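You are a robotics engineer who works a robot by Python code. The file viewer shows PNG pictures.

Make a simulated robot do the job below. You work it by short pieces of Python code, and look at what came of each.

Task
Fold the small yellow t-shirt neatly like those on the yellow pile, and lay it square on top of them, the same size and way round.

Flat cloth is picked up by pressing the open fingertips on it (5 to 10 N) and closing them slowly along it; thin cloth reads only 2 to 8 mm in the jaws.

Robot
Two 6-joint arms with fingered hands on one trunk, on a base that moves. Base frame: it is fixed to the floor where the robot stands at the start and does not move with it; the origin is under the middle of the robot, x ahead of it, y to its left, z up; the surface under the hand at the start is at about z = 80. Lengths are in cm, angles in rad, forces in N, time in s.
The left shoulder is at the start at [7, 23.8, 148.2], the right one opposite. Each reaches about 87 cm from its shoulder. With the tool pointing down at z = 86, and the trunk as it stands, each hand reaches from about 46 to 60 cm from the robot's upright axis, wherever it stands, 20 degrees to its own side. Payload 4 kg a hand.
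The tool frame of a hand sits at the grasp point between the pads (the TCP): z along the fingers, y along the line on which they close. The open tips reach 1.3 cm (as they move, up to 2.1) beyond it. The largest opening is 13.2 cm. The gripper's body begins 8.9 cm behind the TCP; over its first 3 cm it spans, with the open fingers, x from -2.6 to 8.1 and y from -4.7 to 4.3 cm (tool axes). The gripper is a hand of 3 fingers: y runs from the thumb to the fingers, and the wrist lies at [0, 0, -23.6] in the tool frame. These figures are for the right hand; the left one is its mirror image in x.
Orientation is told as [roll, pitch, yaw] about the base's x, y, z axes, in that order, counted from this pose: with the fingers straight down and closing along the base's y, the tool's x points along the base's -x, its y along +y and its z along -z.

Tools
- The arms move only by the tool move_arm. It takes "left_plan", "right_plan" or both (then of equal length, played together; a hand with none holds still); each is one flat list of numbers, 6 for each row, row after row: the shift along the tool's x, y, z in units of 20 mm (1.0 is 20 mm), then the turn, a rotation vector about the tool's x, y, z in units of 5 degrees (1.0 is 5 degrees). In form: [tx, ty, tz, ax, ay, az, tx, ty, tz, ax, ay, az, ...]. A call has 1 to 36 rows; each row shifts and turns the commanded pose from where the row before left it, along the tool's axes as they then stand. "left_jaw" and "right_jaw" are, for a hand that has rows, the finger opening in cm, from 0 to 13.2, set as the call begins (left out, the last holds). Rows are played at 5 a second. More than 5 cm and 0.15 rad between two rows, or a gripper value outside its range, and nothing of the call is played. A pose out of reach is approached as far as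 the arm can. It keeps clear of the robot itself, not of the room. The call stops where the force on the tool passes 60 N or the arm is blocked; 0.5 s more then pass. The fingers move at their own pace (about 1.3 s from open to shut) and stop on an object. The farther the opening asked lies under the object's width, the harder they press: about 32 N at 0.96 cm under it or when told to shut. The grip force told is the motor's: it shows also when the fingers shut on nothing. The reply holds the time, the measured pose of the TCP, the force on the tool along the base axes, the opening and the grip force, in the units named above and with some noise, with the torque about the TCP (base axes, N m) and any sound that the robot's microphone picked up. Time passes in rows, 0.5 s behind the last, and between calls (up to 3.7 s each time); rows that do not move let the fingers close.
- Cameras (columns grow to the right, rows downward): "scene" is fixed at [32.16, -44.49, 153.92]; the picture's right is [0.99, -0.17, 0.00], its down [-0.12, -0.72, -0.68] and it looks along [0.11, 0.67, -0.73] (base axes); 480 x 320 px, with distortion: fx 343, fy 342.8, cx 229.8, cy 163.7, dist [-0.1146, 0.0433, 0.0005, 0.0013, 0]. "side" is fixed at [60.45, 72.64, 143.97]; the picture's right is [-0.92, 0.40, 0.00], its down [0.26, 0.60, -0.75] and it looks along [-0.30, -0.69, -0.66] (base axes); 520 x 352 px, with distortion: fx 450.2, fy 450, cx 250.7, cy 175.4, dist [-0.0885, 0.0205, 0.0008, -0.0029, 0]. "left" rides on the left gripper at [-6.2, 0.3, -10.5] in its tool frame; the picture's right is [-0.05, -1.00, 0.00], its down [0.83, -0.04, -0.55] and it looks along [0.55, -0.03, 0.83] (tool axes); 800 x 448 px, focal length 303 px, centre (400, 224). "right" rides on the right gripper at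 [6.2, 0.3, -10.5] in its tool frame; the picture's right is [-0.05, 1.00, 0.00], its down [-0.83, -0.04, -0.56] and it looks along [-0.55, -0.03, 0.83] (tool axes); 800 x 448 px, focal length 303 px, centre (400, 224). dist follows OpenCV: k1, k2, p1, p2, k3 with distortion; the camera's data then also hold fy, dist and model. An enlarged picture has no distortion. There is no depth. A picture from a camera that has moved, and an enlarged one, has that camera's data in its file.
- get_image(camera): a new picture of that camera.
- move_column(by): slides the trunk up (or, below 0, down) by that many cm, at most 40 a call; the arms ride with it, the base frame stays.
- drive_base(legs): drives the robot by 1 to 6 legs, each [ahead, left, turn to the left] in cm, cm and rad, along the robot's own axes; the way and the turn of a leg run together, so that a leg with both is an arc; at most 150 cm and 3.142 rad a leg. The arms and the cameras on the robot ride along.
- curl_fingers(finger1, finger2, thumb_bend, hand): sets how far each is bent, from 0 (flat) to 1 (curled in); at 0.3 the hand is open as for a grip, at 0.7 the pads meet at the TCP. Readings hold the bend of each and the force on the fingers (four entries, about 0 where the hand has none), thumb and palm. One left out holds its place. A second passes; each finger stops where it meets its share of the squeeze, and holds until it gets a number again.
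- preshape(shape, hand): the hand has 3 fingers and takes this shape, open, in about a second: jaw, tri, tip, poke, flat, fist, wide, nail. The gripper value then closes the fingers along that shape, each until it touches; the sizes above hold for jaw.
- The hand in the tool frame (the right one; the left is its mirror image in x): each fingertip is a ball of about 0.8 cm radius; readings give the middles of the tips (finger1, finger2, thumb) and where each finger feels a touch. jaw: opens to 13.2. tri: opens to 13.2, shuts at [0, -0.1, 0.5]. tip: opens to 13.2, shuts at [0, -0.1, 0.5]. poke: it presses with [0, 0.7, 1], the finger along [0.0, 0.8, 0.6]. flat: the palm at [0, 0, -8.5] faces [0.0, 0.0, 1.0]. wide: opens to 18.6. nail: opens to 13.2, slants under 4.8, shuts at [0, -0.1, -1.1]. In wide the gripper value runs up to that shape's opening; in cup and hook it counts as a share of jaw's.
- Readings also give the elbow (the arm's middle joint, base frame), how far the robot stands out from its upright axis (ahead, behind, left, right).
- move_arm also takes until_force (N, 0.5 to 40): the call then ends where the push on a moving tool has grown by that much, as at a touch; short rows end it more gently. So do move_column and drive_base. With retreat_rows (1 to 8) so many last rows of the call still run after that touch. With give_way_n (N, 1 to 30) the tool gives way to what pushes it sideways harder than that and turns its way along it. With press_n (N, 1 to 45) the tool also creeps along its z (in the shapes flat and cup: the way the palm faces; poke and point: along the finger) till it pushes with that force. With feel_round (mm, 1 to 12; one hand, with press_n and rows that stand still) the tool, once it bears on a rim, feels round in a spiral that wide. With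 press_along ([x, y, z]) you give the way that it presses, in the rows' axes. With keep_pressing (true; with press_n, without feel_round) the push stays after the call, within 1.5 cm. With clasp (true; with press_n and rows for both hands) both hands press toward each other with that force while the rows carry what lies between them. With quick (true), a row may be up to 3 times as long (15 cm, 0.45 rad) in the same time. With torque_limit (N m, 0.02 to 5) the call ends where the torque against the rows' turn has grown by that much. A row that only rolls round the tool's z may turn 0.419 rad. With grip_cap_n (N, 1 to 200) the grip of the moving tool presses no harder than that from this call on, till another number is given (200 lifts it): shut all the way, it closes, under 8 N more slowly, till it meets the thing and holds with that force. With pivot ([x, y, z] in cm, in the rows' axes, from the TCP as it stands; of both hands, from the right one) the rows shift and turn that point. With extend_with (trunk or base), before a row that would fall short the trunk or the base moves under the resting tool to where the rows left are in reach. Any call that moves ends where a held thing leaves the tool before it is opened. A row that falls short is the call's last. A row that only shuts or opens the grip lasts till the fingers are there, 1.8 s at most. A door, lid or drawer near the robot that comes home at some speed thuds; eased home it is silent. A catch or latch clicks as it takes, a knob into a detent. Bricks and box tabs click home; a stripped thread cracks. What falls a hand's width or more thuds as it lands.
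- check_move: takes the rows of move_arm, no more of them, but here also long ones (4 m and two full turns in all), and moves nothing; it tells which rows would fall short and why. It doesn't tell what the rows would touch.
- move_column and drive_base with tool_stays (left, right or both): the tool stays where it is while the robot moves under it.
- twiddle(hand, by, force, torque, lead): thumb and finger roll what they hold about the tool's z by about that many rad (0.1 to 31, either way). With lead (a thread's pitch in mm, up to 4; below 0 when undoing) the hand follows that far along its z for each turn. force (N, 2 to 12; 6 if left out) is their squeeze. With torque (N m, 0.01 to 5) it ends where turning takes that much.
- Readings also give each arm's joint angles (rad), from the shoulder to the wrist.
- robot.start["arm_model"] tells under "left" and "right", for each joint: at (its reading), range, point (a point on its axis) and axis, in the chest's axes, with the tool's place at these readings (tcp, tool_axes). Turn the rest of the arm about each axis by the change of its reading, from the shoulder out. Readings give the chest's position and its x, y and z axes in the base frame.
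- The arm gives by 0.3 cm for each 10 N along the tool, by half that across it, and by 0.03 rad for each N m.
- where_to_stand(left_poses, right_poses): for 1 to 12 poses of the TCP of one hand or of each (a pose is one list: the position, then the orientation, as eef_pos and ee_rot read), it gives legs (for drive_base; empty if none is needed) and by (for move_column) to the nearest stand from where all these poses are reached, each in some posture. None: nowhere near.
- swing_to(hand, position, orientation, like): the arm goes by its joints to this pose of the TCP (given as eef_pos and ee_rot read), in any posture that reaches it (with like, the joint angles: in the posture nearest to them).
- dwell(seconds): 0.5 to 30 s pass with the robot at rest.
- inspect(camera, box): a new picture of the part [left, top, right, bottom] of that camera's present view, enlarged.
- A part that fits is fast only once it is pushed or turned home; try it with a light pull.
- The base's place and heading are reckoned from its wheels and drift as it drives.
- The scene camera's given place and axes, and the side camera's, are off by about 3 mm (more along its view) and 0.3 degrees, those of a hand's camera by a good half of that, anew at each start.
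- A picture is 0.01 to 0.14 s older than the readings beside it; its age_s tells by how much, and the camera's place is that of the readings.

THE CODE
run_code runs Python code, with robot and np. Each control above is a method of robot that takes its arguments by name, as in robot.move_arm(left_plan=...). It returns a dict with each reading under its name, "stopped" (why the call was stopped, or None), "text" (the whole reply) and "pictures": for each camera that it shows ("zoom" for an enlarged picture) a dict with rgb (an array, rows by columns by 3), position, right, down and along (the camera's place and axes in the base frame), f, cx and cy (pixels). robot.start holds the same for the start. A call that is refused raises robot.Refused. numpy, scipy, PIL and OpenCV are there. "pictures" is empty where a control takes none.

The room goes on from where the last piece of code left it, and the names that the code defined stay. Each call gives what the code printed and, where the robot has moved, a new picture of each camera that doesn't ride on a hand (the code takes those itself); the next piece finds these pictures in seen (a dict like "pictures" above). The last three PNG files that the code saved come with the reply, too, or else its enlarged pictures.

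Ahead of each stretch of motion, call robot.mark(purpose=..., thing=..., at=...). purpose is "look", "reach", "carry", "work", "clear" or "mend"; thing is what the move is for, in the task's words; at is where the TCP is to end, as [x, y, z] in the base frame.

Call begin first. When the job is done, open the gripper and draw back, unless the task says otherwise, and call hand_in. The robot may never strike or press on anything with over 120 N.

Request:
begin()

```text
The code runs in /workdir/runs/start0.
clock: 0.0
left_eef_pos: [31.63, 39.73, 106.49]
left_ee_rot: [-0.002, 0.002, -0.002]
left_force: [0.0, 0.0, 0.0]
left_moment: [0.0, 0.0, 0.0]
left_grip_width: 13.19
left_grasp_force: 0.0
left_shape: jaw
left_bend: [0.3, 0.3, 0.3]
left_finger forces: [0.1, 0.1, 0.0, 0.0, 0.0, 0.0]
left_fingertips: [[-1.17, 7.34, 0.48], [1.17, 7.4, 0.38], [-0.02, -7.47, 0.39]]
left_joint angles: [-0.6, 1.51, 0.0, 2.199, 1.147, -1.129, 2.276]
left_elbow: [8.4, 55.8, 144.8]
right_eef_pos: [43.29, -23.63, 103.1]
right_ee_rot: [0.002, 0.004, 0.003]
right_force: [0.0, 0.0, 0.0]
right_moment: [0.0, 0.0, 0.0]
right_grip_width: 13.19
right_grasp_force: 0.2
right_shape: jaw
right_bend: [0.3, 0.3, 0.3]
right_finger forces: [0.0, 0.0, 0.0, 0.1, 0.0, 0.0]
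right_fingertips: [[1.17, 7.37, 0.46], [-1.15, 7.46, 0.45], [-0.06, -7.51, 0.4]]
right_joint angles: [0.099, 0.0, 0.0, 1.895, 0.003, -1.997, -1.573]
right_elbow: [13.2, -23.8, 116.6]
trunk travel left (down, up): [-92.7, 1.3]
robot x, y, heading: [-0.2, 0.19, 0.007]
stands out: [47.0, 24.0, 63.0, 32.0]
chest position: [0.24, 0.15, 148.11]
chest axes: [[1.0, 0.0, -0.0016], [0.0, 1.0, -0.001], [0.0016, 0.001, 1.0]]
at 0 s; pictures: scene, side
```

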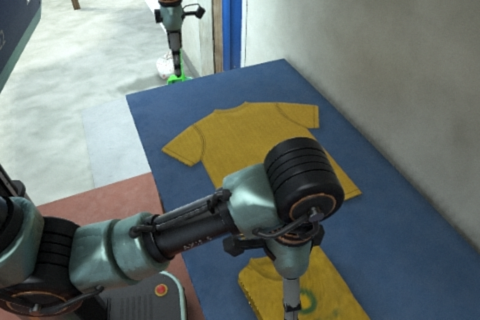

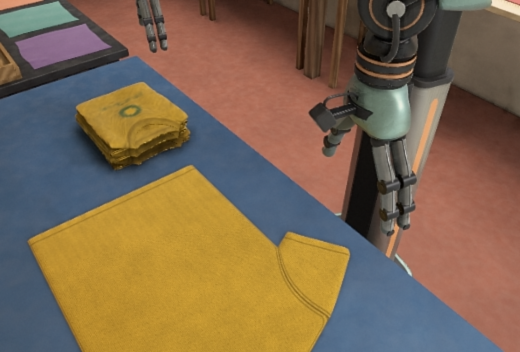

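```python
import numpy as np, cv2
from PIL import Image
print(robot.start.keys())
for k,v in robot.start['pictures'].items():
    print(k,{a:(b if a!='rgb' else b.shape) for a,b in v.items()})
print(robot.start['arm_model'])
P={}
for c in ['scene','side','left','right']:
    r=robot.get_image(camera=c)
    P[c]=r['pictures'][c]
    print(c,{a:(b if a!='rgb' else b.shape) for a,b in P[c].items()})
Image.fromarray(P['left']['rgb']).save('l.png')
Image.fromarray(P['right']['rgb']).save('r.png')
Image.fromarray(P['side']['rgb']).resize((1560,1056),Image.BICUBIC).save('s.png')
```

```text
dict_keys(['stopped', 'text', 'clock', 'left_eef_pos', 'left_ee_rot', 'left_force', 'left_moment', 'left_grip_width', 'left_grasp_force', 'left_shape', 'left_bend', 'left_finger forces', 'left_fingertips', 'left_joint angles', 'left_elbow', 'right_eef_pos', 'right_ee_rot', 'right_force', 'right_moment', 'right_grip_width', 'right_grasp_force', 'right_shape', 'right_bend', 'right_finger forces', 'right_fingertips', 'right_joint angles', 'right_elbow', 'trunk travel left (down, up)', 'robot x, y, heading', 'stands out', 'chest position', 'chest axes', 'pictures', 'arm_model'])
scene {'position': array([ 32.16, -44.49, 153.92]), 'right': array([ 0.9862, -0.1657,  0.    ]), 'down': array([-0.1208, -0.7191, -0.6843]), 'along': array([ 0.1134,  0.6749, -0.7292]), 'f': 343.0, 'cx': 229.8, 'cy': 163.7, 'fy': 342.8, 'dist': array([-0.1146,  0.0433,  0.0005,  0.0013,  0.    ]), 'model': 'radial', 'age_s': 0.123, 'rgb': (320, 480, 3)}
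right {'position': array([ 37.07, -23.31, 113.69]), 'right': array([0.0498, 0.9988, 0.0014]), 'down': array([ 0.8323, -0.0422,  0.5528]), 'along': array([ 0.5521, -0.0264, -0.8333]), 'f': 302.8, 'cx': 400.0, 'cy': 224.0, 'age_s': 0.035, 'rgb': (448, 800, 3)}
left {'position': array([ 37.76,  40.1 , 116.98]), 'right': array([ 0.0497, -0.9987,  0.0017]), 'down': array([-0.8304, -0.0404,  0.5557]), 'along': array([-0.5549, -0.0291, -0.8314]), 'f': 302.8, 'cx': 400.0, 'cy': 224.0, 'age_s': 0.022, 'rgb': (448, 800, 3)}
side {'position': array([ 60.45,  72.64, 143.97]), 'right': array([-0.9168,  0.3994,  0.    ]), 'down': array([ 0.2623,  0.6021, -0.7541]), 'along': array([-0.3012, -0.6914, -0.6567]), 'f': 450.2, 'cx': 250.7, 'cy': 175.4, 'fy': 450.0, 'dist': array([-0.0885,  0.0205,  0.0008, -0.0029,  0.    ]), 'model': 'radial', 'age_s': 0.107, 'rgb': (352, 520, 3)}
{'left': {'at': [-0.59952, 1.50971, 0.0, 2.19964, 1.14686, -1.12853, 2.27556], 'range': [[-1.15192, 2.96706], [-0.40143, 2.56563], [0.0, 0.0], [0.03491, 2.51327], [-2.86234, 2.86234], [-2.00713, 2.00713], [-3.00197, 3.00197]], 'point': [[6.76, 16.64, 0.07], [6.76, 23.62, 0.08], [6.43, 33.22, -0.4], [8.13, 55.62, -3.19], [16.45, 52.11, -8.6], [31.23, 39.53, -17.74], [31.24, 39.53, -23.24]], 'axis': [[0.0, -1.0, -0.001], [0.8265, 0.0006, -0.5629], [0.0, 0.0, 0.0], [-0.5619, -0.0602, -0.825], [-0.6886, 0.5866, 0.4262], [-0.6489, -0.7609, -0.0012], [-0.0023, 0.0004, 1.0]], 'slides': [False, False, False, False, False, False, False], 'tcp': [31.28, 39.52, -41.38], 'tool_axes': [[-1.0, 0.0014, -0.0023], [0.0014, 1.0, -0.0003], [0.0023, -0.0004, -1.0]]}, 'right': {'at': [0.10018, 0.0007, 0.0, 1.89525, 0.00279, -1.99701, -1.57272], 'range': [[-1.15192, 2.96706], [-0.40143, 2.56563], [0.0, 0.0], [0.03491, 2.51327], [-2.86234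, 2.86234], [-2.00713, 2.00713], [-3.00197, 3.00197]], 'point': [[6.76, -16.93, 0.04], [6.76, -23.91, 0.03], [7.73, -23.91, -9.54], [12.99, -23.9, -31.55], [23.42, -23.9, -30.1], [42.95, -23.91, -21.24], [42.95, -23.89, -26.74]], 'axis': [[0.0, -1.0, -0.001], [-0.9948, 0.0001, -0.1016], [0.0, 0.0, 0.0], [-0.0001, -1.0, -0.0004], [0.9105, -0.0002, 0.4134], [0.0011, -1.0, -0.0029], [0.0, 0.0029, -1.0]], 'slides': [False, False, False, False, False, False, False], 'tcp': [42.95, -23.84, -44.87], 'tool_axes': [[-1.0, -0.0031, 0.0], [-0.0031, 1.0, 0.0029], [0.0, 0.0029, -1.0]]}}
scene {'position': array([ 32.16, -44.49, 153.92]), 'right': array([ 0.9862, -0.1657,  0.    ]), 'down': array([-0.1208, -0.7191, -0.6843]), 'along': array([ 0.1134,  0.6749, -0.7292]), 'f': 343.0, 'cx': 229.8, 'cy': 163.7, 'fy': 342.8, 'dist': array([-0.1146,  0.0433,  0.0005,  0.0013,  0.    ]), 'model': 'radial', 'age_s': 0.123, 'rgb': (320, 480, 3)}
side {'position': array([ 60.45,  72.64, 143.97]), 'right': array([-0.9168,  0.3994,  0.    ]), 'down': array([ 0.2623,  0.6021, -0.7541]), 'along': array([-0.3012, -0.6914, -0.6567]), 'f': 450.2, 'cx': 250.7, 'cy': 175.4, 'fy': 450.0, 'dist': array([-0.0885,  0.0205,  0.0008, -0.0029,  0.    ]), 'model': 'radial', 'age_s': 0.107, 'rgb': (352, 520, 3)}
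left {'position': array([ 37.76,  40.1 , 116.98]), 'right': array([ 0.0497, -0.9987,  0.0017]), 'down': array([-0.8304, -0.0404,  0.5557]), 'along': array([-0.5549, -0.0291, -0.8314]), 'f': 302.8, 'cx': 400.0, 'cy': 224.0, 'age_s': 0.022, 'rgb': (448, 800, 3)}
right {'position': array([ 37.07, -23.31, 113.69]), 'right': array([0.0498, 0.9988, 0.0014]), 'down': array([ 0.8323, -0.0422,  0.5528]), 'along': array([ 0.5521, -0.0264, -0.8333]), 'f': 302.8, 'cx': 400.0, 'cy': 224.0, 'age_s': 0.035, 'rgb': (448, 800, 3)}
at 0 s; pictures: l.png, r.png, s.png
```

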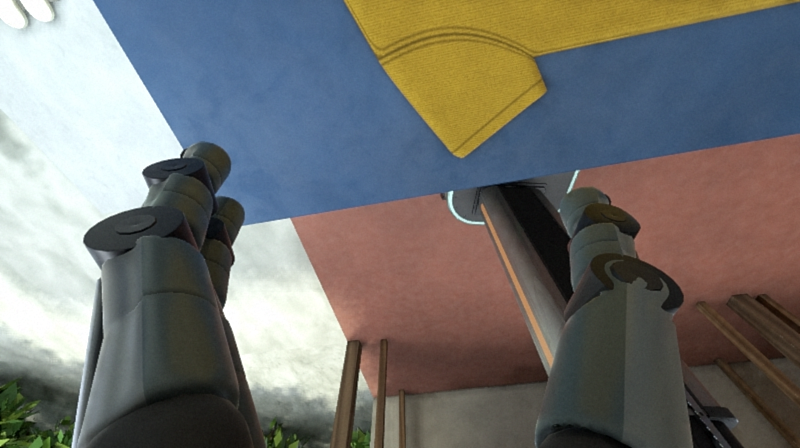

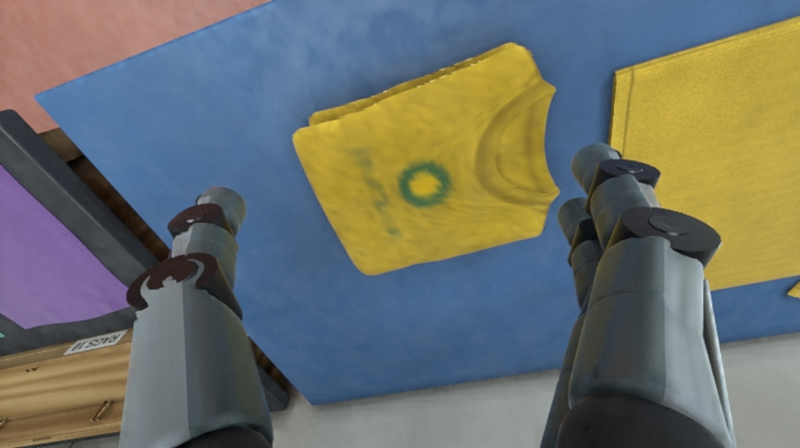

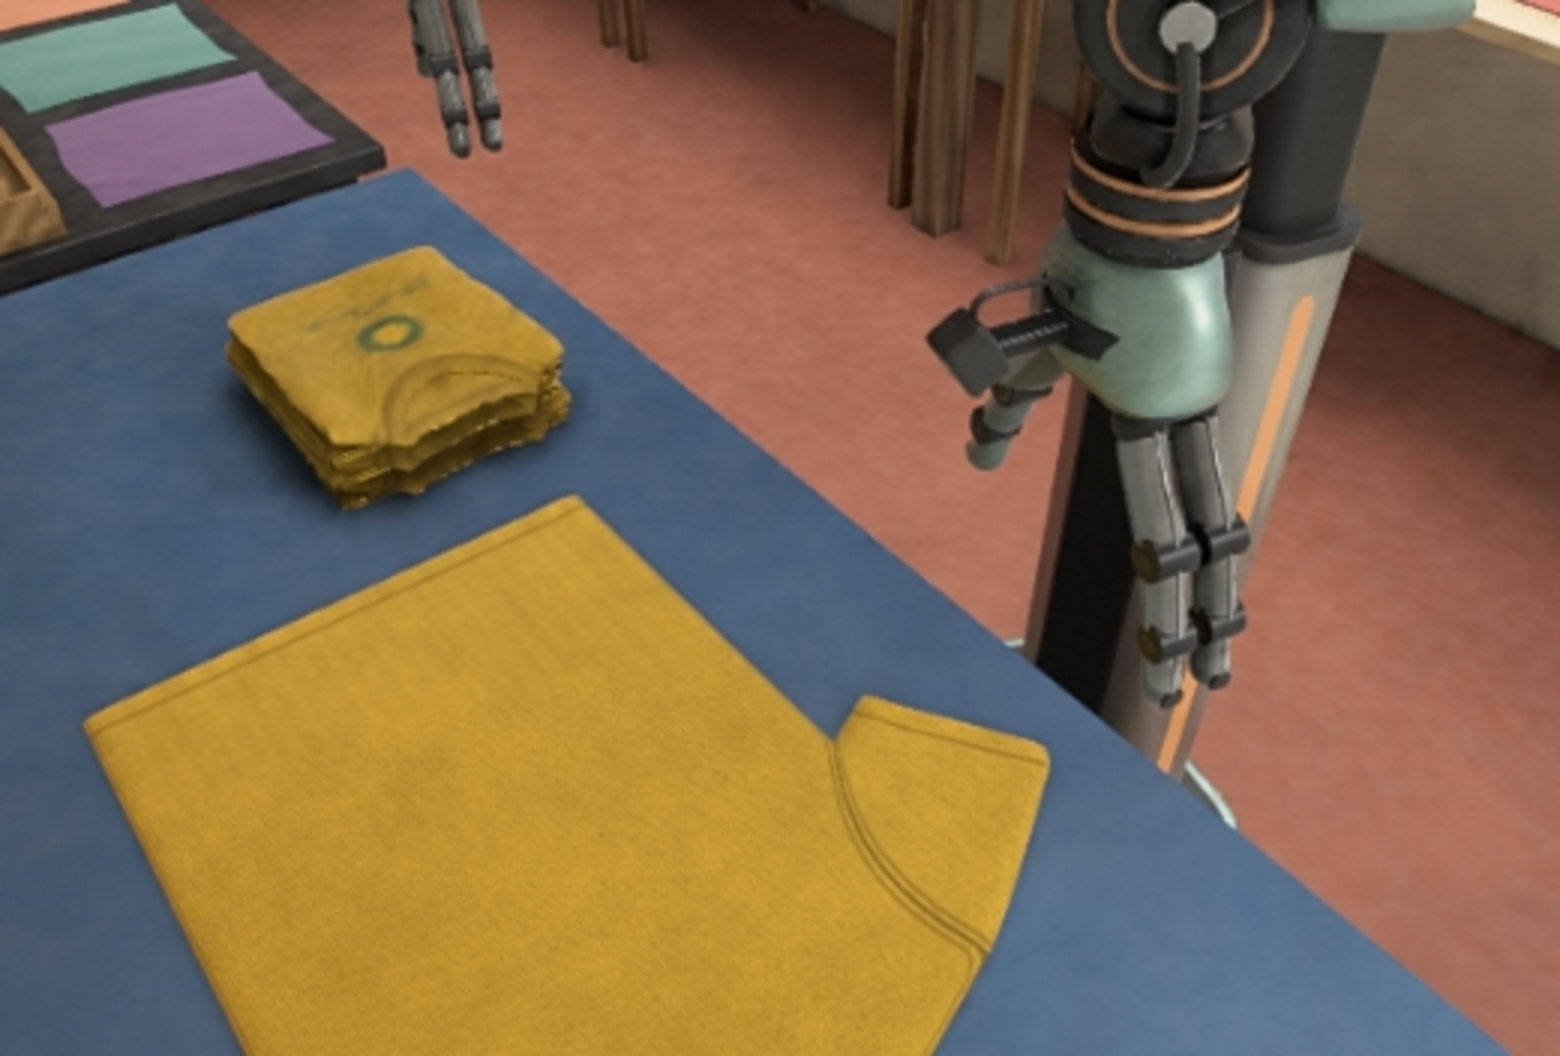

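```python
def proj(cam,X):
    X=np.atleast_2d(np.array(X,float))-cam['position']
    x=X@cam['right'];y=X@cam['down'];z=X@cam['along']
    a=x/z;b=y/z
    if 'dist' in cam and cam['dist'] is not None:
        k1,k2,p1,p2,k3=cam['dist'];r2=a*a+b*b
        k=1+k1*r2+k2*r2**2+k3*r2**3
        a,b=a*k+2*p1*a*b+p2*(r2+2*a*a),b*k+p1*(r2+2*b*b)+2*p2*a*b
    uv=np.stack([cam['f']*a+cam['cx'],cam.get('fy',cam['f'])*b+cam['cy']],-1)
    uv[z<=0]=-1e4
    return uv
def ray(cam,u,v):
    a=(u-cam['cx'])/cam['f'];b=(v-cam['cy'])/cam.get('fy',cam['f'])
    if 'dist' in cam and cam['dist'] is not None:
        K=np.eye(3);a,b=cv2.undistortPoints(np.array([[[a,b]]],float),K,np.array(cam['dist'],float))[0,0]
    d=cam['along']+a*cam['right']+b*cam['down']
    return d/np.linalg.norm(d)
def bp(cam,u,v,z=80):
    d=ray(cam,u,v);t=(z-cam['position'][2])/d[2]
    return cam['position']+t*d
def tri(obs):
    A=np.zeros((3,3));b=np.zeros(3)
    for cam,u,v in obs:
        d=ray(cam,u,v);M=np.eye(3)-np.outer(d,d);A+=M;b+=M@cam['position']
    X=np.linalg.solve(A,b)
    return X,[float(np.linalg.norm(np.cross(X-c['position'],ray(c,u,v)))) for c,u,v in obs]
def ortho(cam,z=80,xr=(15,95),yr=(-55,65),s=10,grid=5):
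    # picture: up = +x, left = +y
    xs=xr[1]-(np.arange(int((xr[1]-xr[0])*s))+.5)/s; ys=yr[1]-(np.arange(int((yr[1]-yr[0])*s))+.5)/s
    Xg,Yg=np.meshgrid(xs,ys,indexing='ij')
    uv=proj(cam,np.stack([Xg.ravel(),Yg.ravel(),np.full(Xg.size,z)],-1)).reshape(*Xg.shape,2).astype(np.float32)
    im=cv2.remap(cam['rgb'],uv[...,0],uv[...,1],cv2.INTER_CUBIC)
    im=np.ascontiguousarray(im)
    if grid:
        ov=im.copy()
        for x in np.arange(np.ceil(xr[0]/grid)*grid,xr[1],grid):
            r=int(round((xr[1]-x)*s));cv2.line(ov,(0,r),(im.shape[1],r),(255,255,255),1);cv2.putText(im,f'{x:g}',(2,r-2),0,.45,(255,255,255),1);cv2.putText(ov,f'{x:g}',(2,r-2),0,.45,(255,255,255),1)
        for y in np.arange(np.ceil(yr[0]/grid)*grid,yr[1],grid):
            c=int(round((yr[1]-y)*s));cv2.line(ov,(c,0),(c,im.shape[0]),(255,255,255),1);cv2.putText(im,f'{y:g}',(c+2,12),0,.45,(255,255,255),1);cv2.putText(ov,f'{y:g}',(c+2,12),0,.45,(255,255,255),1)
        im=cv2.addWeighted(im,.7,ov,.3,0)
    return im
def save(n,im): Image.fromarray(im).save(n)
save('o1.png',ortho(P['scene']));save('o2.png',ortho(P['side']));save('o3.png',ortho(P['right']))
```

```text
at 0 s; pictures: o1.png, o2.png, o3.png
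```

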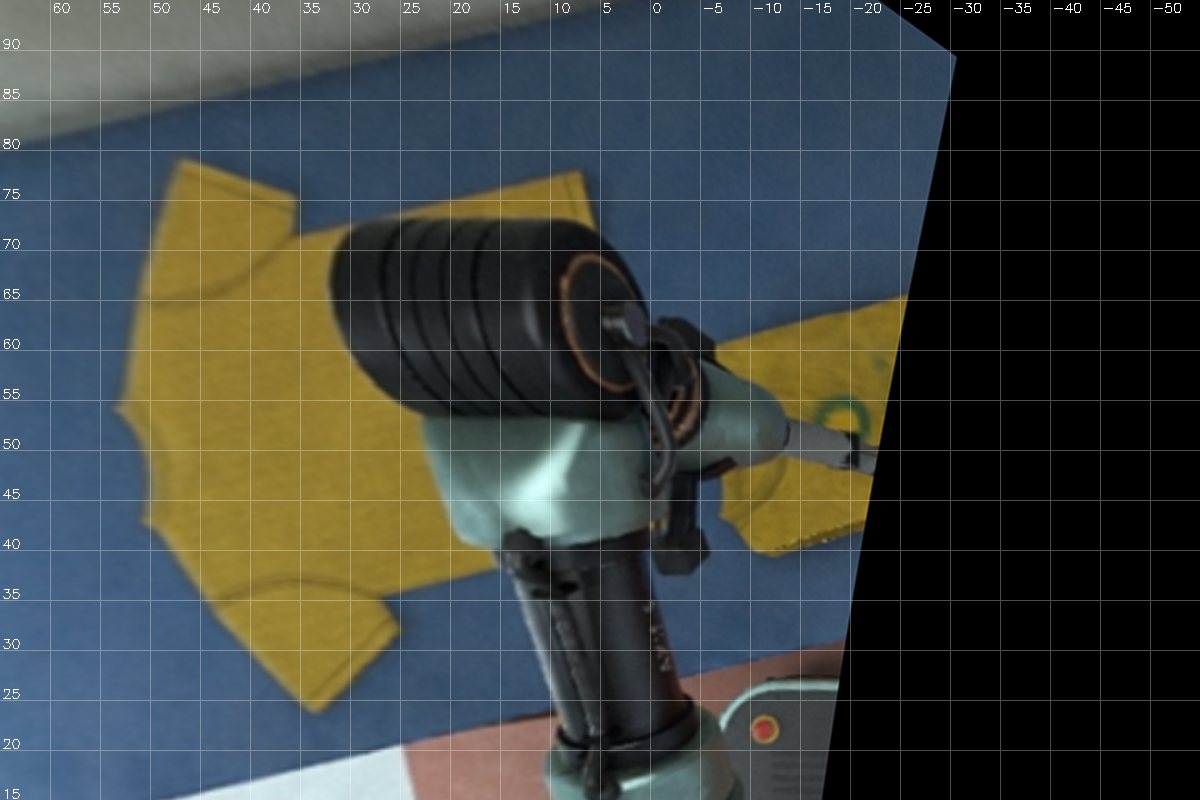

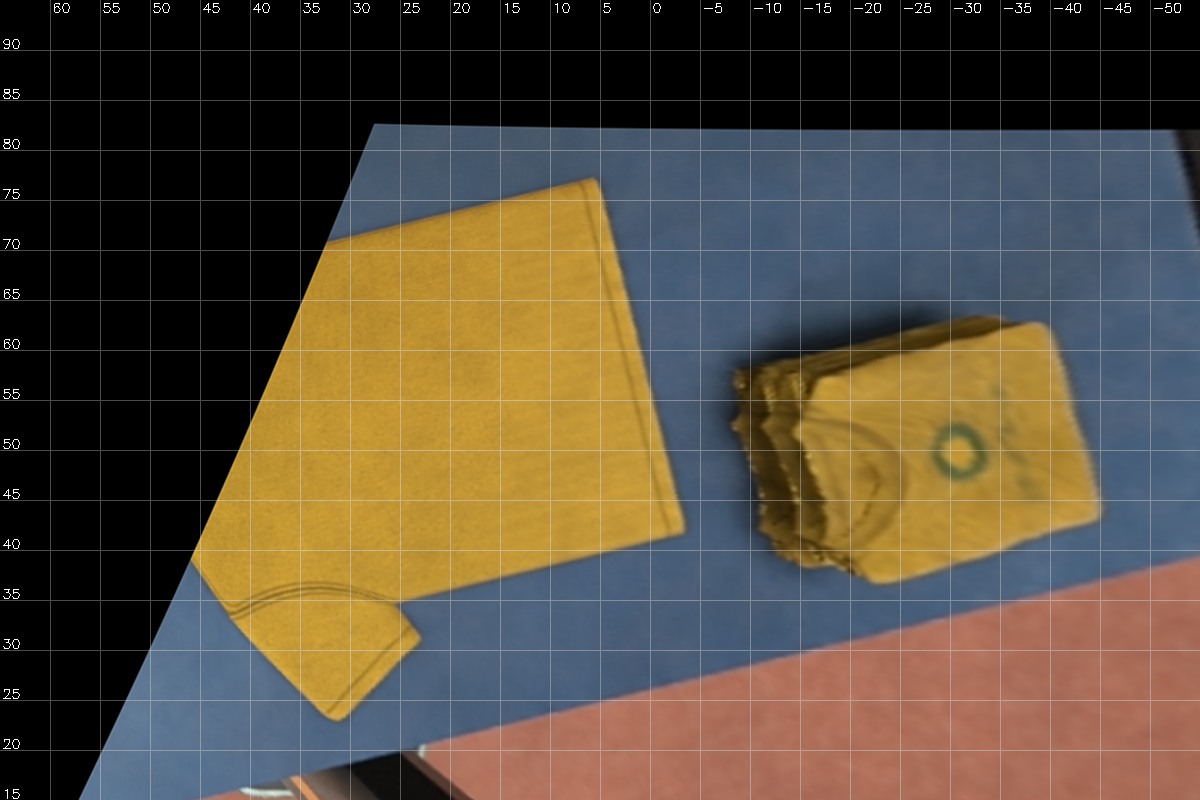

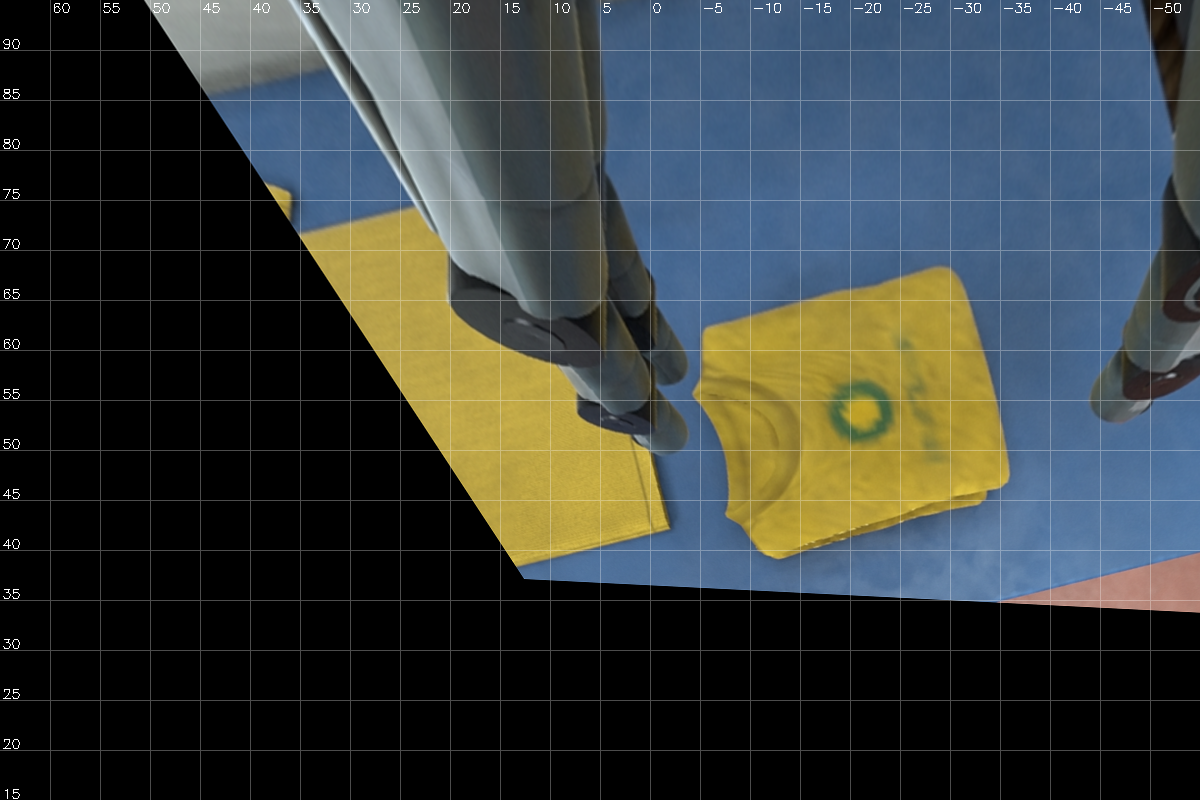

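```python
Z={}
Z['side']=robot.inspect(camera='side',box=[65,70,205,180])['pictures']['zoom']
Z['right']=robot.inspect(camera='right',box=[270,20,590,290])['pictures']['zoom']
Z['scene']=robot.inspect(camera='scene',box=[225,230,385,320])['pictures']['zoom']
for k,v in Z.items():
    print(k,{a:(b if a!='rgb' else b.shape) for a,b in v.items()})
    save('z_'+k+'.png',v['rgb'])
```

```text
side {'position': array([ 60.45,  72.64, 143.97]), 'right': array([-0.9168,  0.3994,  0.    ]), 'down': array([ 0.2623,  0.6021, -0.7541]), 'along': array([-0.3012, -0.6914, -0.6567]), 'f': 1419.6, 'cx': 629.4, 'cy': 338.5, 'age_s': 0.107, 'rgb': (353, 520, 3)}
right {'position': array([ 37.07, -23.31, 113.69]), 'right': array([0.0498, 0.9988, 0.0014]), 'down': array([ 0.8323, -0.0422,  0.5528]), 'along': array([ 0.5521, -0.0264, -0.8333]), 'f': 502.4, 'cx': 350.2, 'cy': 338.5, 'age_s': 0.035, 'rgb': (448, 800, 3)}
scene {'position': array([ 32.16, -44.49, 153.92]), 'right': array([ 0.9862, -0.1657,  0.    ]), 'down': array([-0.1208, -0.7191, -0.6843]), 'along': array([ 0.1134,  0.6749, -0.7292]), 'f': 988.2, 'cx': 14.3, 'cy': -170.7, 'age_s': 0.123, 'rgb': (320, 480, 3)}
at 0 s; pictures: z_side.png, z_right.png, z_scene.png
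```

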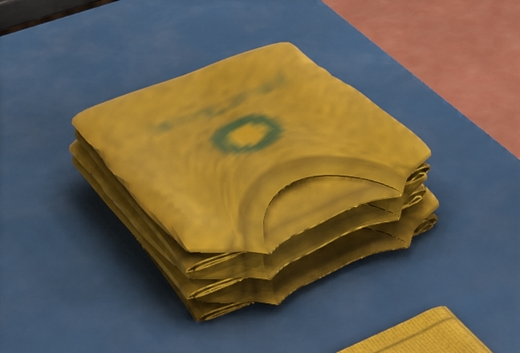

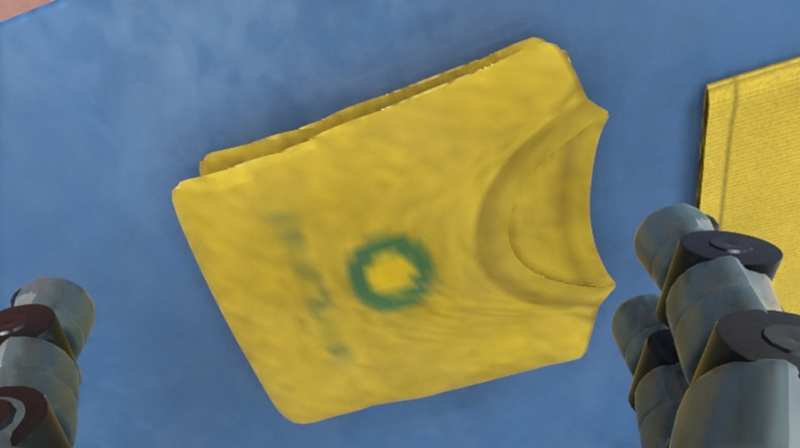

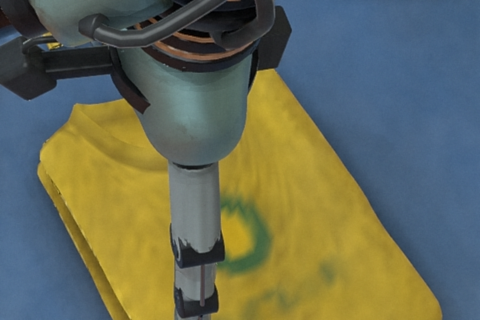

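```python
def zoom(cam,box,name=None,up=2):
    z=robot.inspect(camera=cam,box=list(map(float,box)))['pictures']['zoom']
    if name:
        im=Image.fromarray(z['rgb']);im.resize((im.width*up,im.height*up),Image.BICUBIC).save(name)
    return z
z1=zoom('side',[70,110,157,175],'a.png')
z2=zoom('side',[115,105,202,170],'b.png')
z3=zoom('right',[280,30,540,160],'c.png')
```

```text
at 0 s; pictures: a.png, b.png, c.png
```

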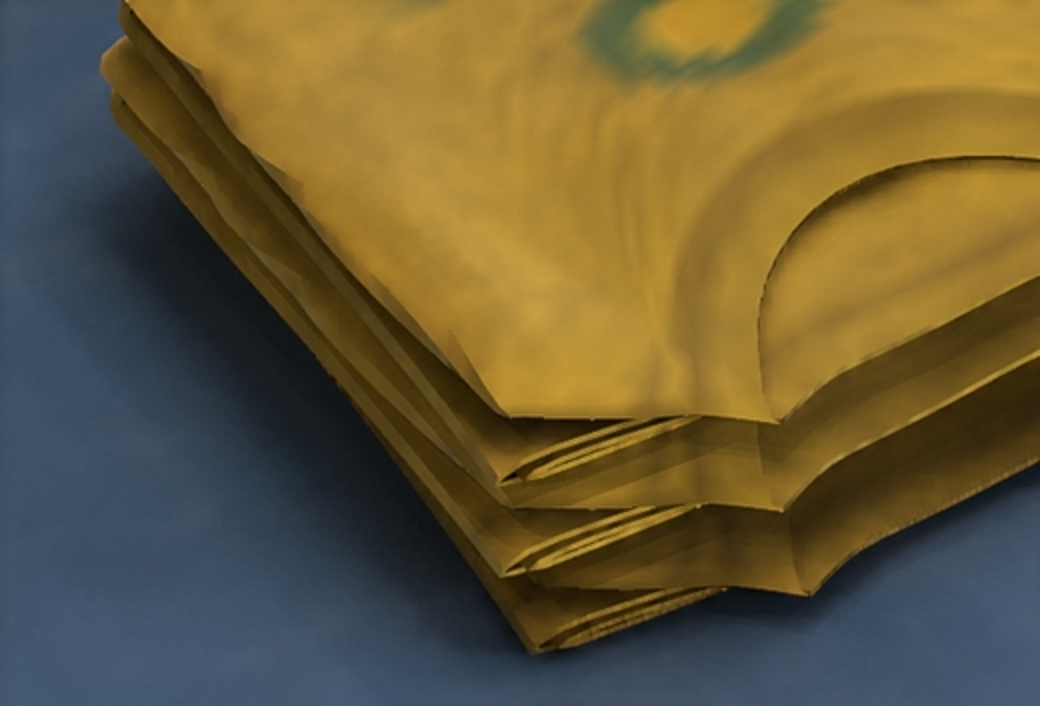

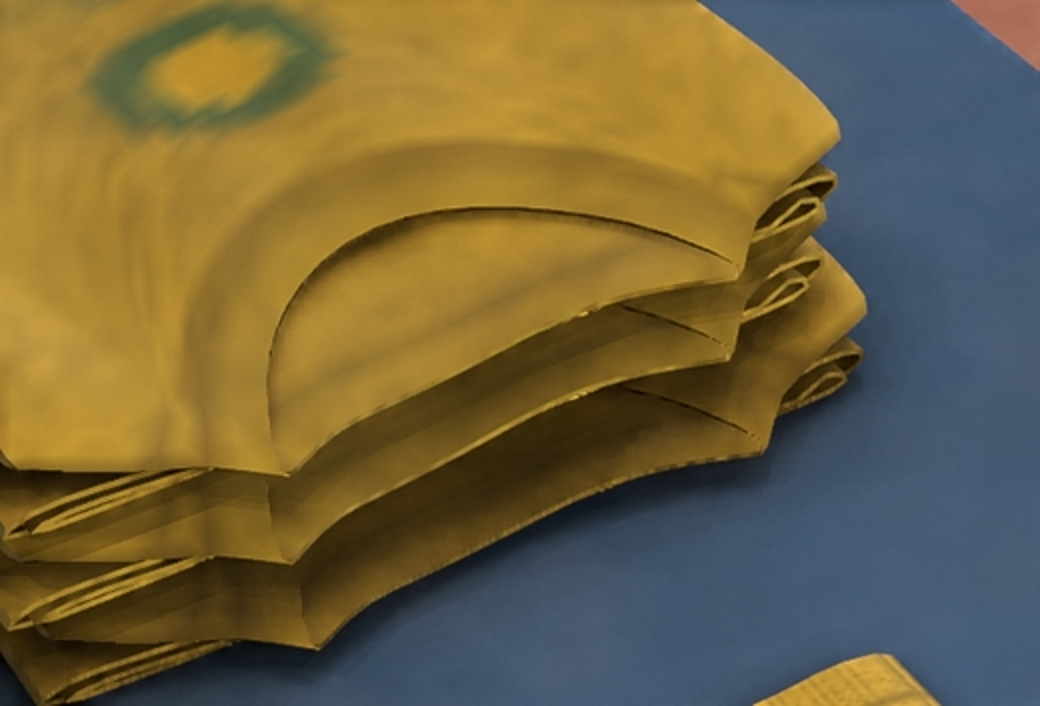

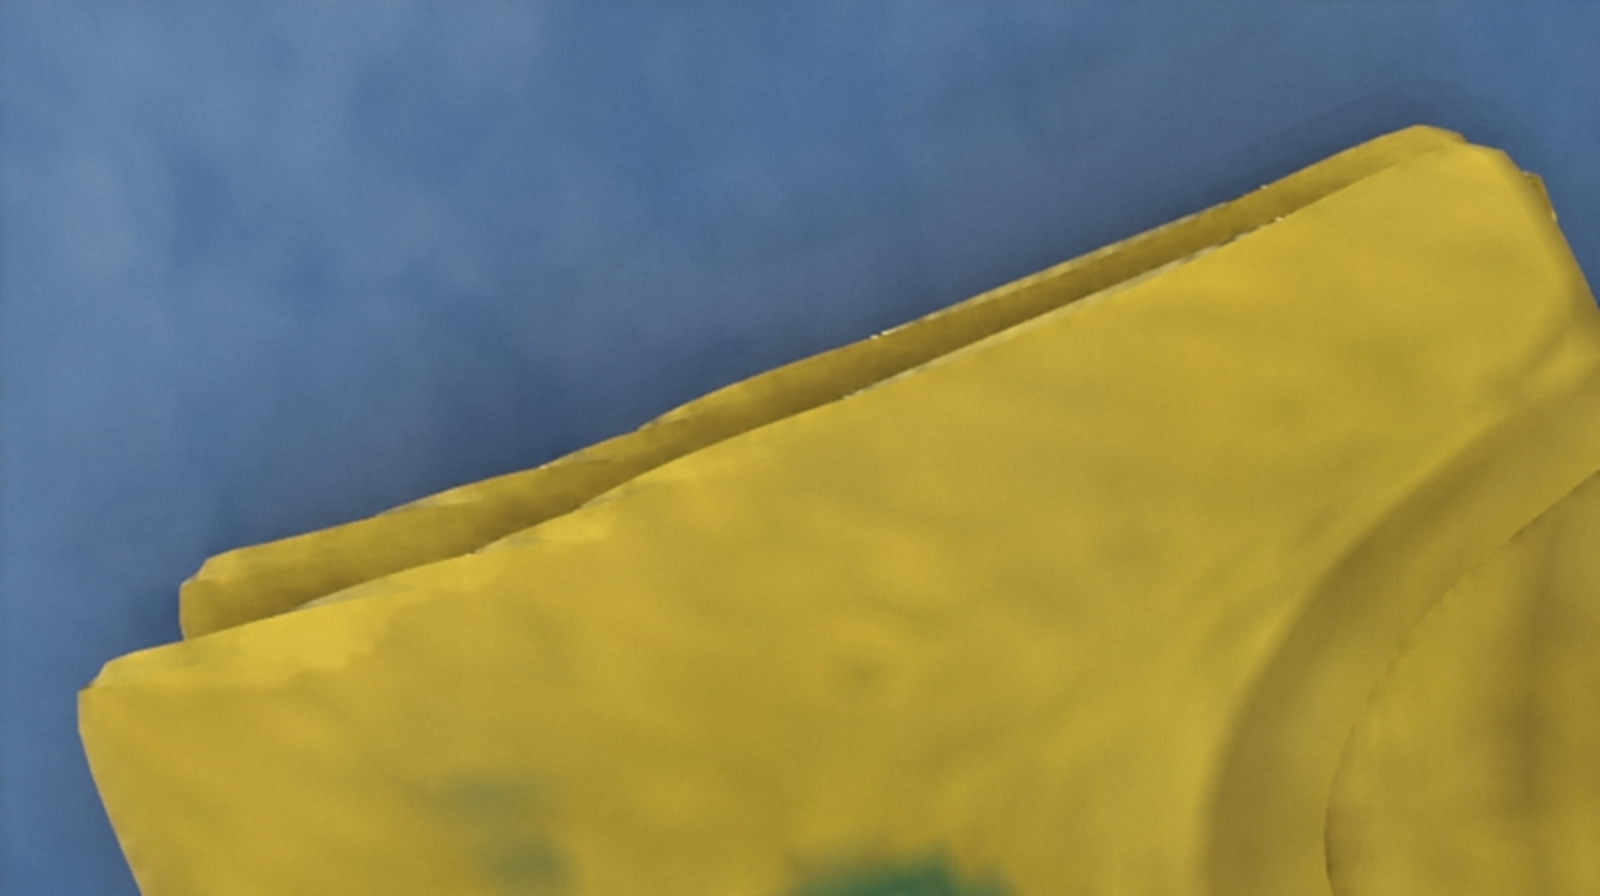

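```python
S,C,Rr,L=P['side'],P['scene'],P['right'],P['left']
print('hem near',tri([(S,192,165),(Rr,614,70)]))
print('hem far',tri([(S,27.5,240.5),(C,361.5,193.5)]))
print('sleeve near top',tri([(S,350,250),(L,461,158),(C,191,166.5)]))
print('sleeve near bot',tri([(S,288,231.5),(L,548,91),(C,200.5,161)]))
print('pit near',tri([(S,278,246.5),(L,534,56)]))
zs,zr=Z['side'],Z['right']
print('logo',tri([(zs,247,133.5),(zr,391,273)]))
print('collar far',tri([(zs,269,253),(zr,615,286)]))
print('collar near',tri([(zs,401,195),(zr,608,114)]))
print('shoulder far',tri([(zs,187,251),(zr,584,358)]))
print('shoulder near',tri([(zs,431,152),(zr,550,44)]))
print('fold far',tri([(zs,72,121),(zr,298,422)]))
print('fold near',tri([(zs,291,42),(zr,173,190)]))
print('bottom far shoulder',bp(zs,198,321,80))
```

```text
hem near (array([41.89402632, -2.4635961 , 80.595372  ]), [0.05192831818934843, 0.05192831818935305])
hem far (array([77.15770324,  6.21265471, 80.67178934]), [0.18803724063341448, 0.18803724063341656])
sleeve near top (array([26.06026031, 30.28525161, 78.4861723 ]), [3.8727968268642123, 3.00921994643032, 6.876463193347241])
sleeve near bot (array([33.31441954, 24.48584892, 82.65962521]), [1.1450520528499006, 0.8787817125826206, 1.8582940035374413])
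pit near (array([35.29718256, 26.42155869, 81.60656457]), [0.3280618866132528, 0.3280618866132555])
logo (array([ 50.74450739, -21.43200684,  85.8540739 ]), [0.08554262887452406, 0.08554262887452184])
collar far (array([52.53930915, -7.16362342, 85.24682172]), [0.2142933051592036, 0.21429330515920747])
collar near (array([42.35370448, -9.98365735, 85.26581805]), [0.13625008773044298, 0.13625008773045374])
shoulder far (array([57.57122079, -8.42726923, 86.07998405]), [0.15413142724885487, 0.1541314272488829])
shoulder near (array([ 38.93765992, -13.70716514,  85.72505206]), [0.16848281956251954, 0.16848281956250294])
fold far (array([ 62.53032898, -28.37572943,  85.95884782]), [0.13065617534790017, 0.13065617534790872])
fold near (array([ 44.75442183, -33.28083849,  86.17395839]), [0.28454768433730815, 0.284547684337309])
bottom far shoulder [57.89787732 -8.40353142 80.        ]
at 0 s; pictures: none, as the robot has not moved
```

```python
print('sleeve near top',tri([(S,350,250),(L,461,158),(C,162.5,150)]))
print('sleeve near bot',tri([(S,288,231.5),(L,548,91),(C,191,166.5)]))
TH=np.radians(13.5)
O=np.array([59.53,1.87])   # hem middle
eu=np.array([np.cos(TH),np.sin(TH)]); ev=np.array([-np.sin(TH),np.cos(TH)])
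def W(u,v,z): return np.array([*(O+u*eu+v*ev),z])
def UV(X): X=np.array(X,float);d=X[:2]-O;return np.array([d@eu,d@ev,X[2]])
def orthoS(cam,z=80.6,ur=(-35,35),vr=(-40,58),s=14,grid=5,alpha=.3):
    us=ur[1]-(np.arange(int((ur[1]-ur[0])*s))+.5)/s; vs=vr[1]-(np.arange(int((vr[1]-vr[0])*s))+.5)/s
    U,V=np.meshgrid(us,vs,indexing='ij')
    XY=O+U.ravel()[:,None]*eu+V.ravel()[:,None]*ev
    uv=proj(cam,np.c_[XY,np.full(U.size,z)]).reshape(*U.shape,2).astype(np.float32)
    im=np.ascontiguousarray(cv2.remap(cam['rgb'],uv[...,0],uv[...,1],cv2.INTER_CUBIC))
    if grid:
        ov=im.copy()
        for x in np.arange(np.ceil(ur[0]/grid)*grid,ur[1],grid):
            r=int(round((ur[1]-x)*s));cv2.line(ov,(0,r),(im.shape[1],r),(255,255,255),1)
            for q in (im,ov): cv2.putText(q,f'{x:g}',(2,r-2),0,.45,(255,255,255),1)
        for y in np.arange(np.ceil(vr[0]/grid)*grid,vr[1],grid):
            c=int(round((vr[1]-y)*s));cv2.line(ov,(c,0),(c,im.shape[0]),(255,255,255),1)
            for q in (im,ov): cv2.putText(q,f'{y:g}',(c+2,12),0,.45,(255,255,255),1)
        im=cv2.addWeighted(im,1-alpha,ov,alpha,0)
    return im
zc=zoom('scene',[150,85,375,235])
save('o1.png',orthoS(zc,vr=(-10,58)))
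save('o2.png',orthoS(S,vr=(-10,58)))
save('o3.png',np.hstack([orthoS(zr,z=85.9,ur=(-30,5),vr=(-38,-3),s=20,grid=2),orthoS(zs,z=85.9,ur=(-30,5),vr=(-38,-3),s=20,grid=2)]))
```

```text
sleeve near top (array([23.91058355, 32.0458873 , 81.11842223]), [0.5792713241517689, 0.3216427478407684, 0.337048915901526])
sleeve near bot (array([32.03794709, 23.67592846, 81.20485349]), [0.4581018656125708, 0.2800647279291889, 0.19971056627893713])
at 0 s; pictures: o1.png, o2.png, o3.png
```

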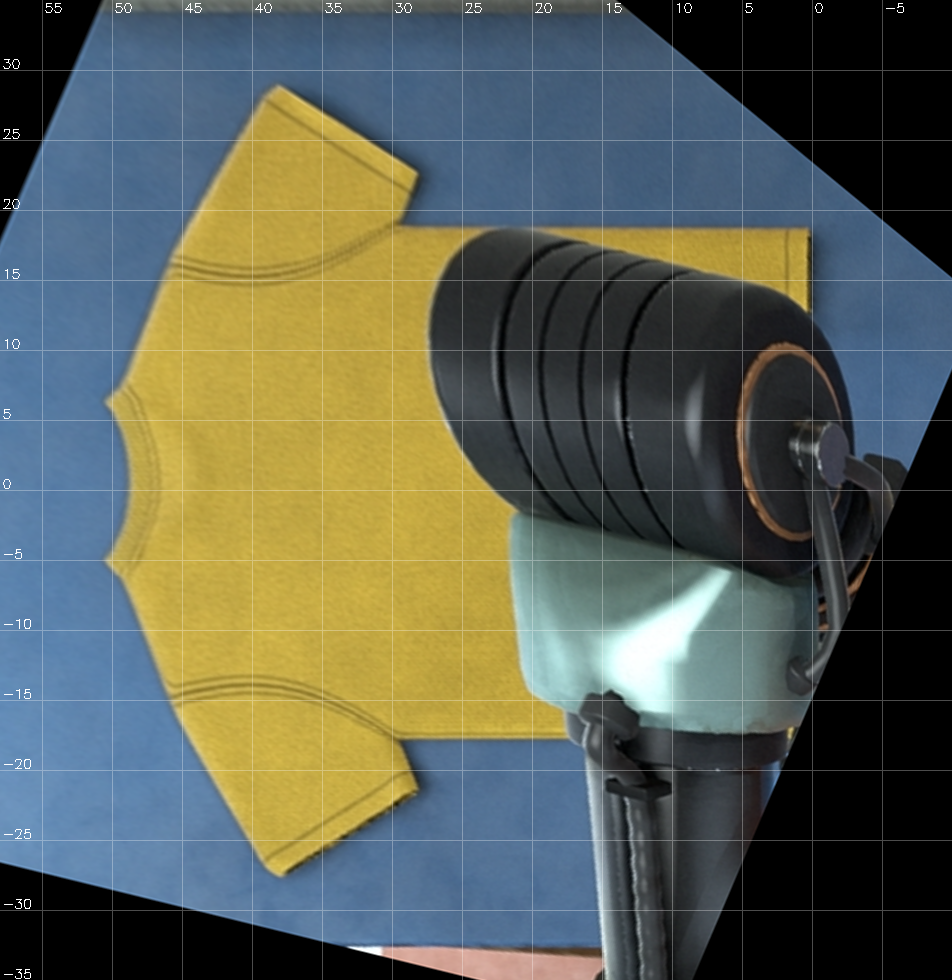

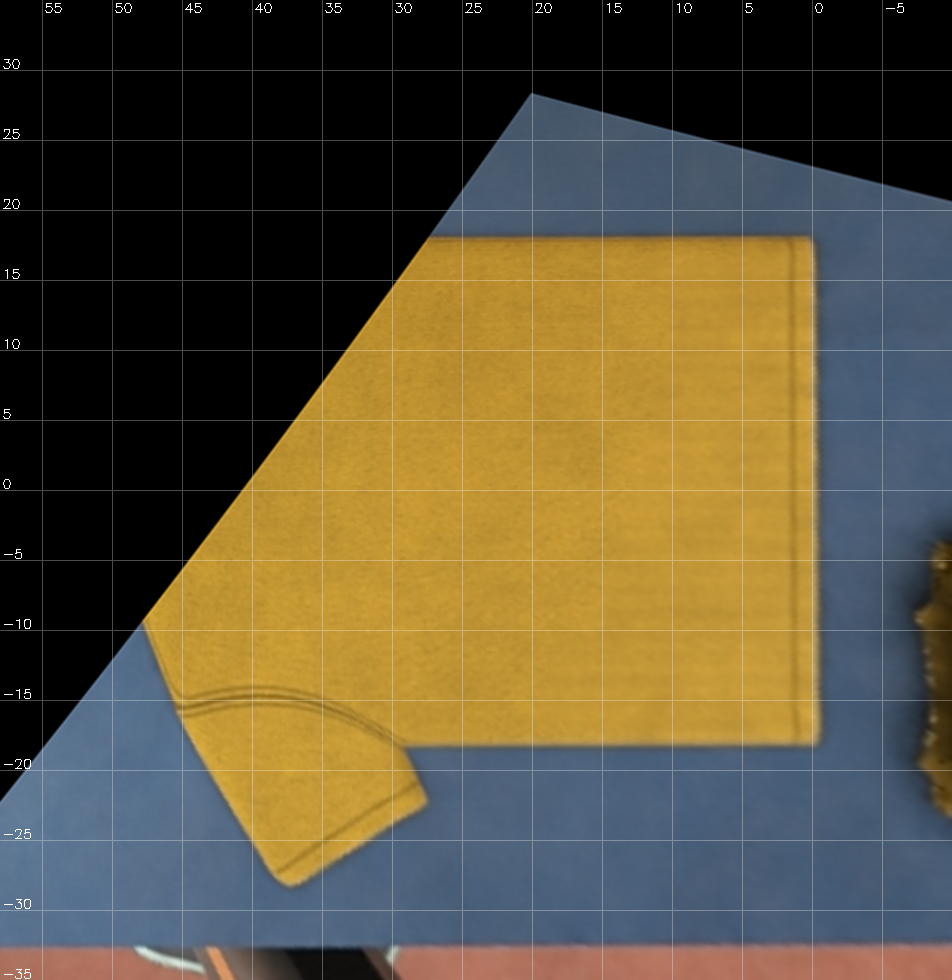

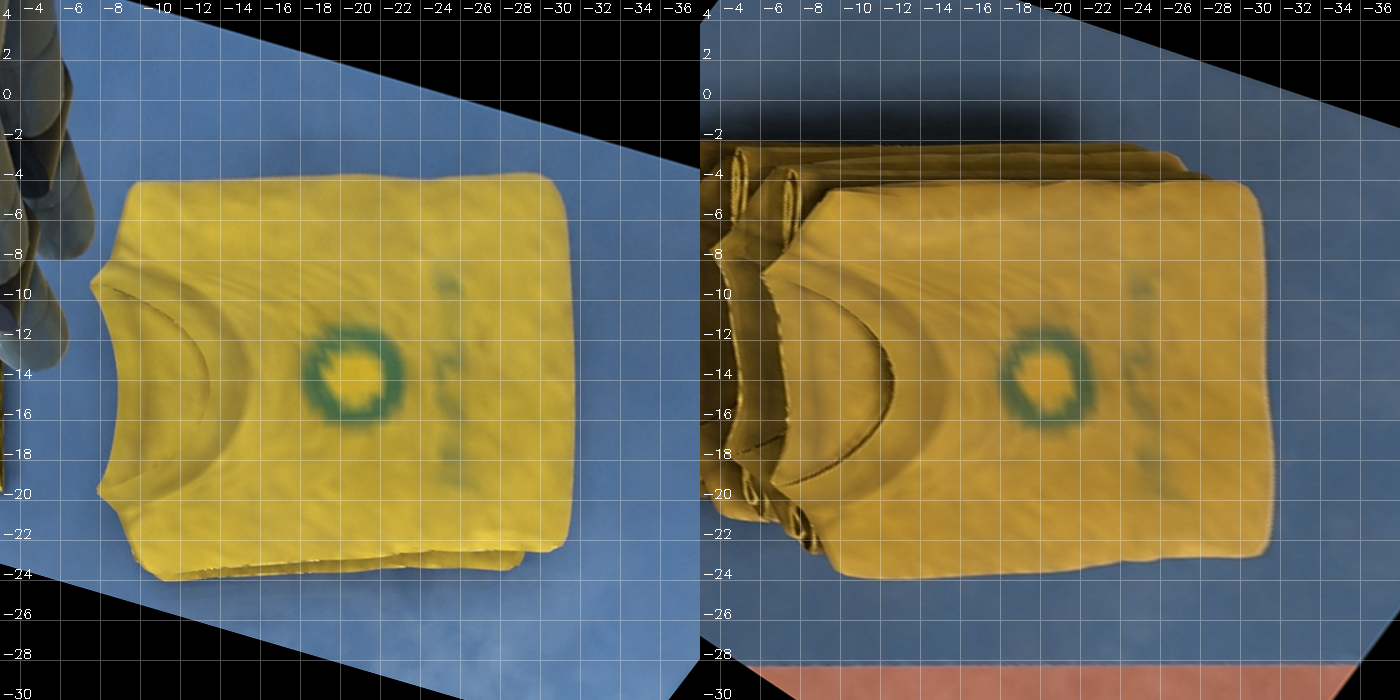

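```python
print('table corners',UV(bp(C,126,96,80)),UV(bp(C,284,59,80)),UV(bp(Rr,35,96,80)),UV(bp(Rr,311,405,80)))
print('robot',UV([0,0,0]),'scene cam',UV(C['position']),'side cam',UV(S['position']))
z=zoom('scene',[60,200,240,320],'a.png')
z=zoom('scene',[90,0,300,140],'b.png')
z=zoom('left',[420,140,700,400],'c.png')
print(tri([(L,449,205),(S,411,272)]))
for zz in (15,20,25,30): print(zz,bp(C,161,290,zz),bp(C,184,300,zz),bp(C,165,272,zz),bp(L,448,205,zz),bp(L,465,223,zz),bp(L,577,175,zz))
```

```text
table corners [-32.19162736  71.82285325  80.        ] [34.48258582 72.02685601 80.        ] [-32.34218077 -57.44231374  80.        ] [ 34.25665806 -57.8844485   80.        ]
robot [-58.32172419  12.07867076   0.        ] scene cam [-37.43629179 -38.6896699  153.92      ] side cam [ 17.41550873  68.59984953 143.97      ]
(array([4.46756046e-02, 2.71626873e+01, 5.47177296e+01]), [2.0181985145835304, 2.0181985145835206])
15 [13.28397496 17.29184989 15.        ] [22.48408729 11.53714689 15.        ] [15.35690768 25.21785162 15.        ] [-20.5212393   18.32862197  15.        ] [-28.54207986  10.30316245  15.        ] [ -5.61801538 -27.08801771  15.        ]
20 [13.96335968 15.06820139 20.        ] [22.83234214  9.5206213  20.        ] [15.96168353 22.70893096 20.        ] [-17.66375552  19.39605569  20.        ] [-25.29134051  11.76407819  20.        ] [ -3.49122506 -23.79384152  20.        ]
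25 [14.6427444  12.84455289 25.        ] [23.18059699  7.50409572 25.        ] [16.56645939 20.2000103  25.        ] [-14.80627173  20.4634894   25.        ] [-22.04060116  13.22499394  25.        ] [ -1.36443474 -20.49966532  25.        ]
30 [15.32212912 10.62090439 30.        ] [23.52885184  5.48757013 30.        ] [17.17123524 17.69108964 30.        ] [-11.94878795  21.53092311  30.        ] [-18.7898618   14.68590969  30.        ] [  0.76235558 -17.20548912  30.        ]
at 0 s; pictures: a.png, b.png, c.png
```

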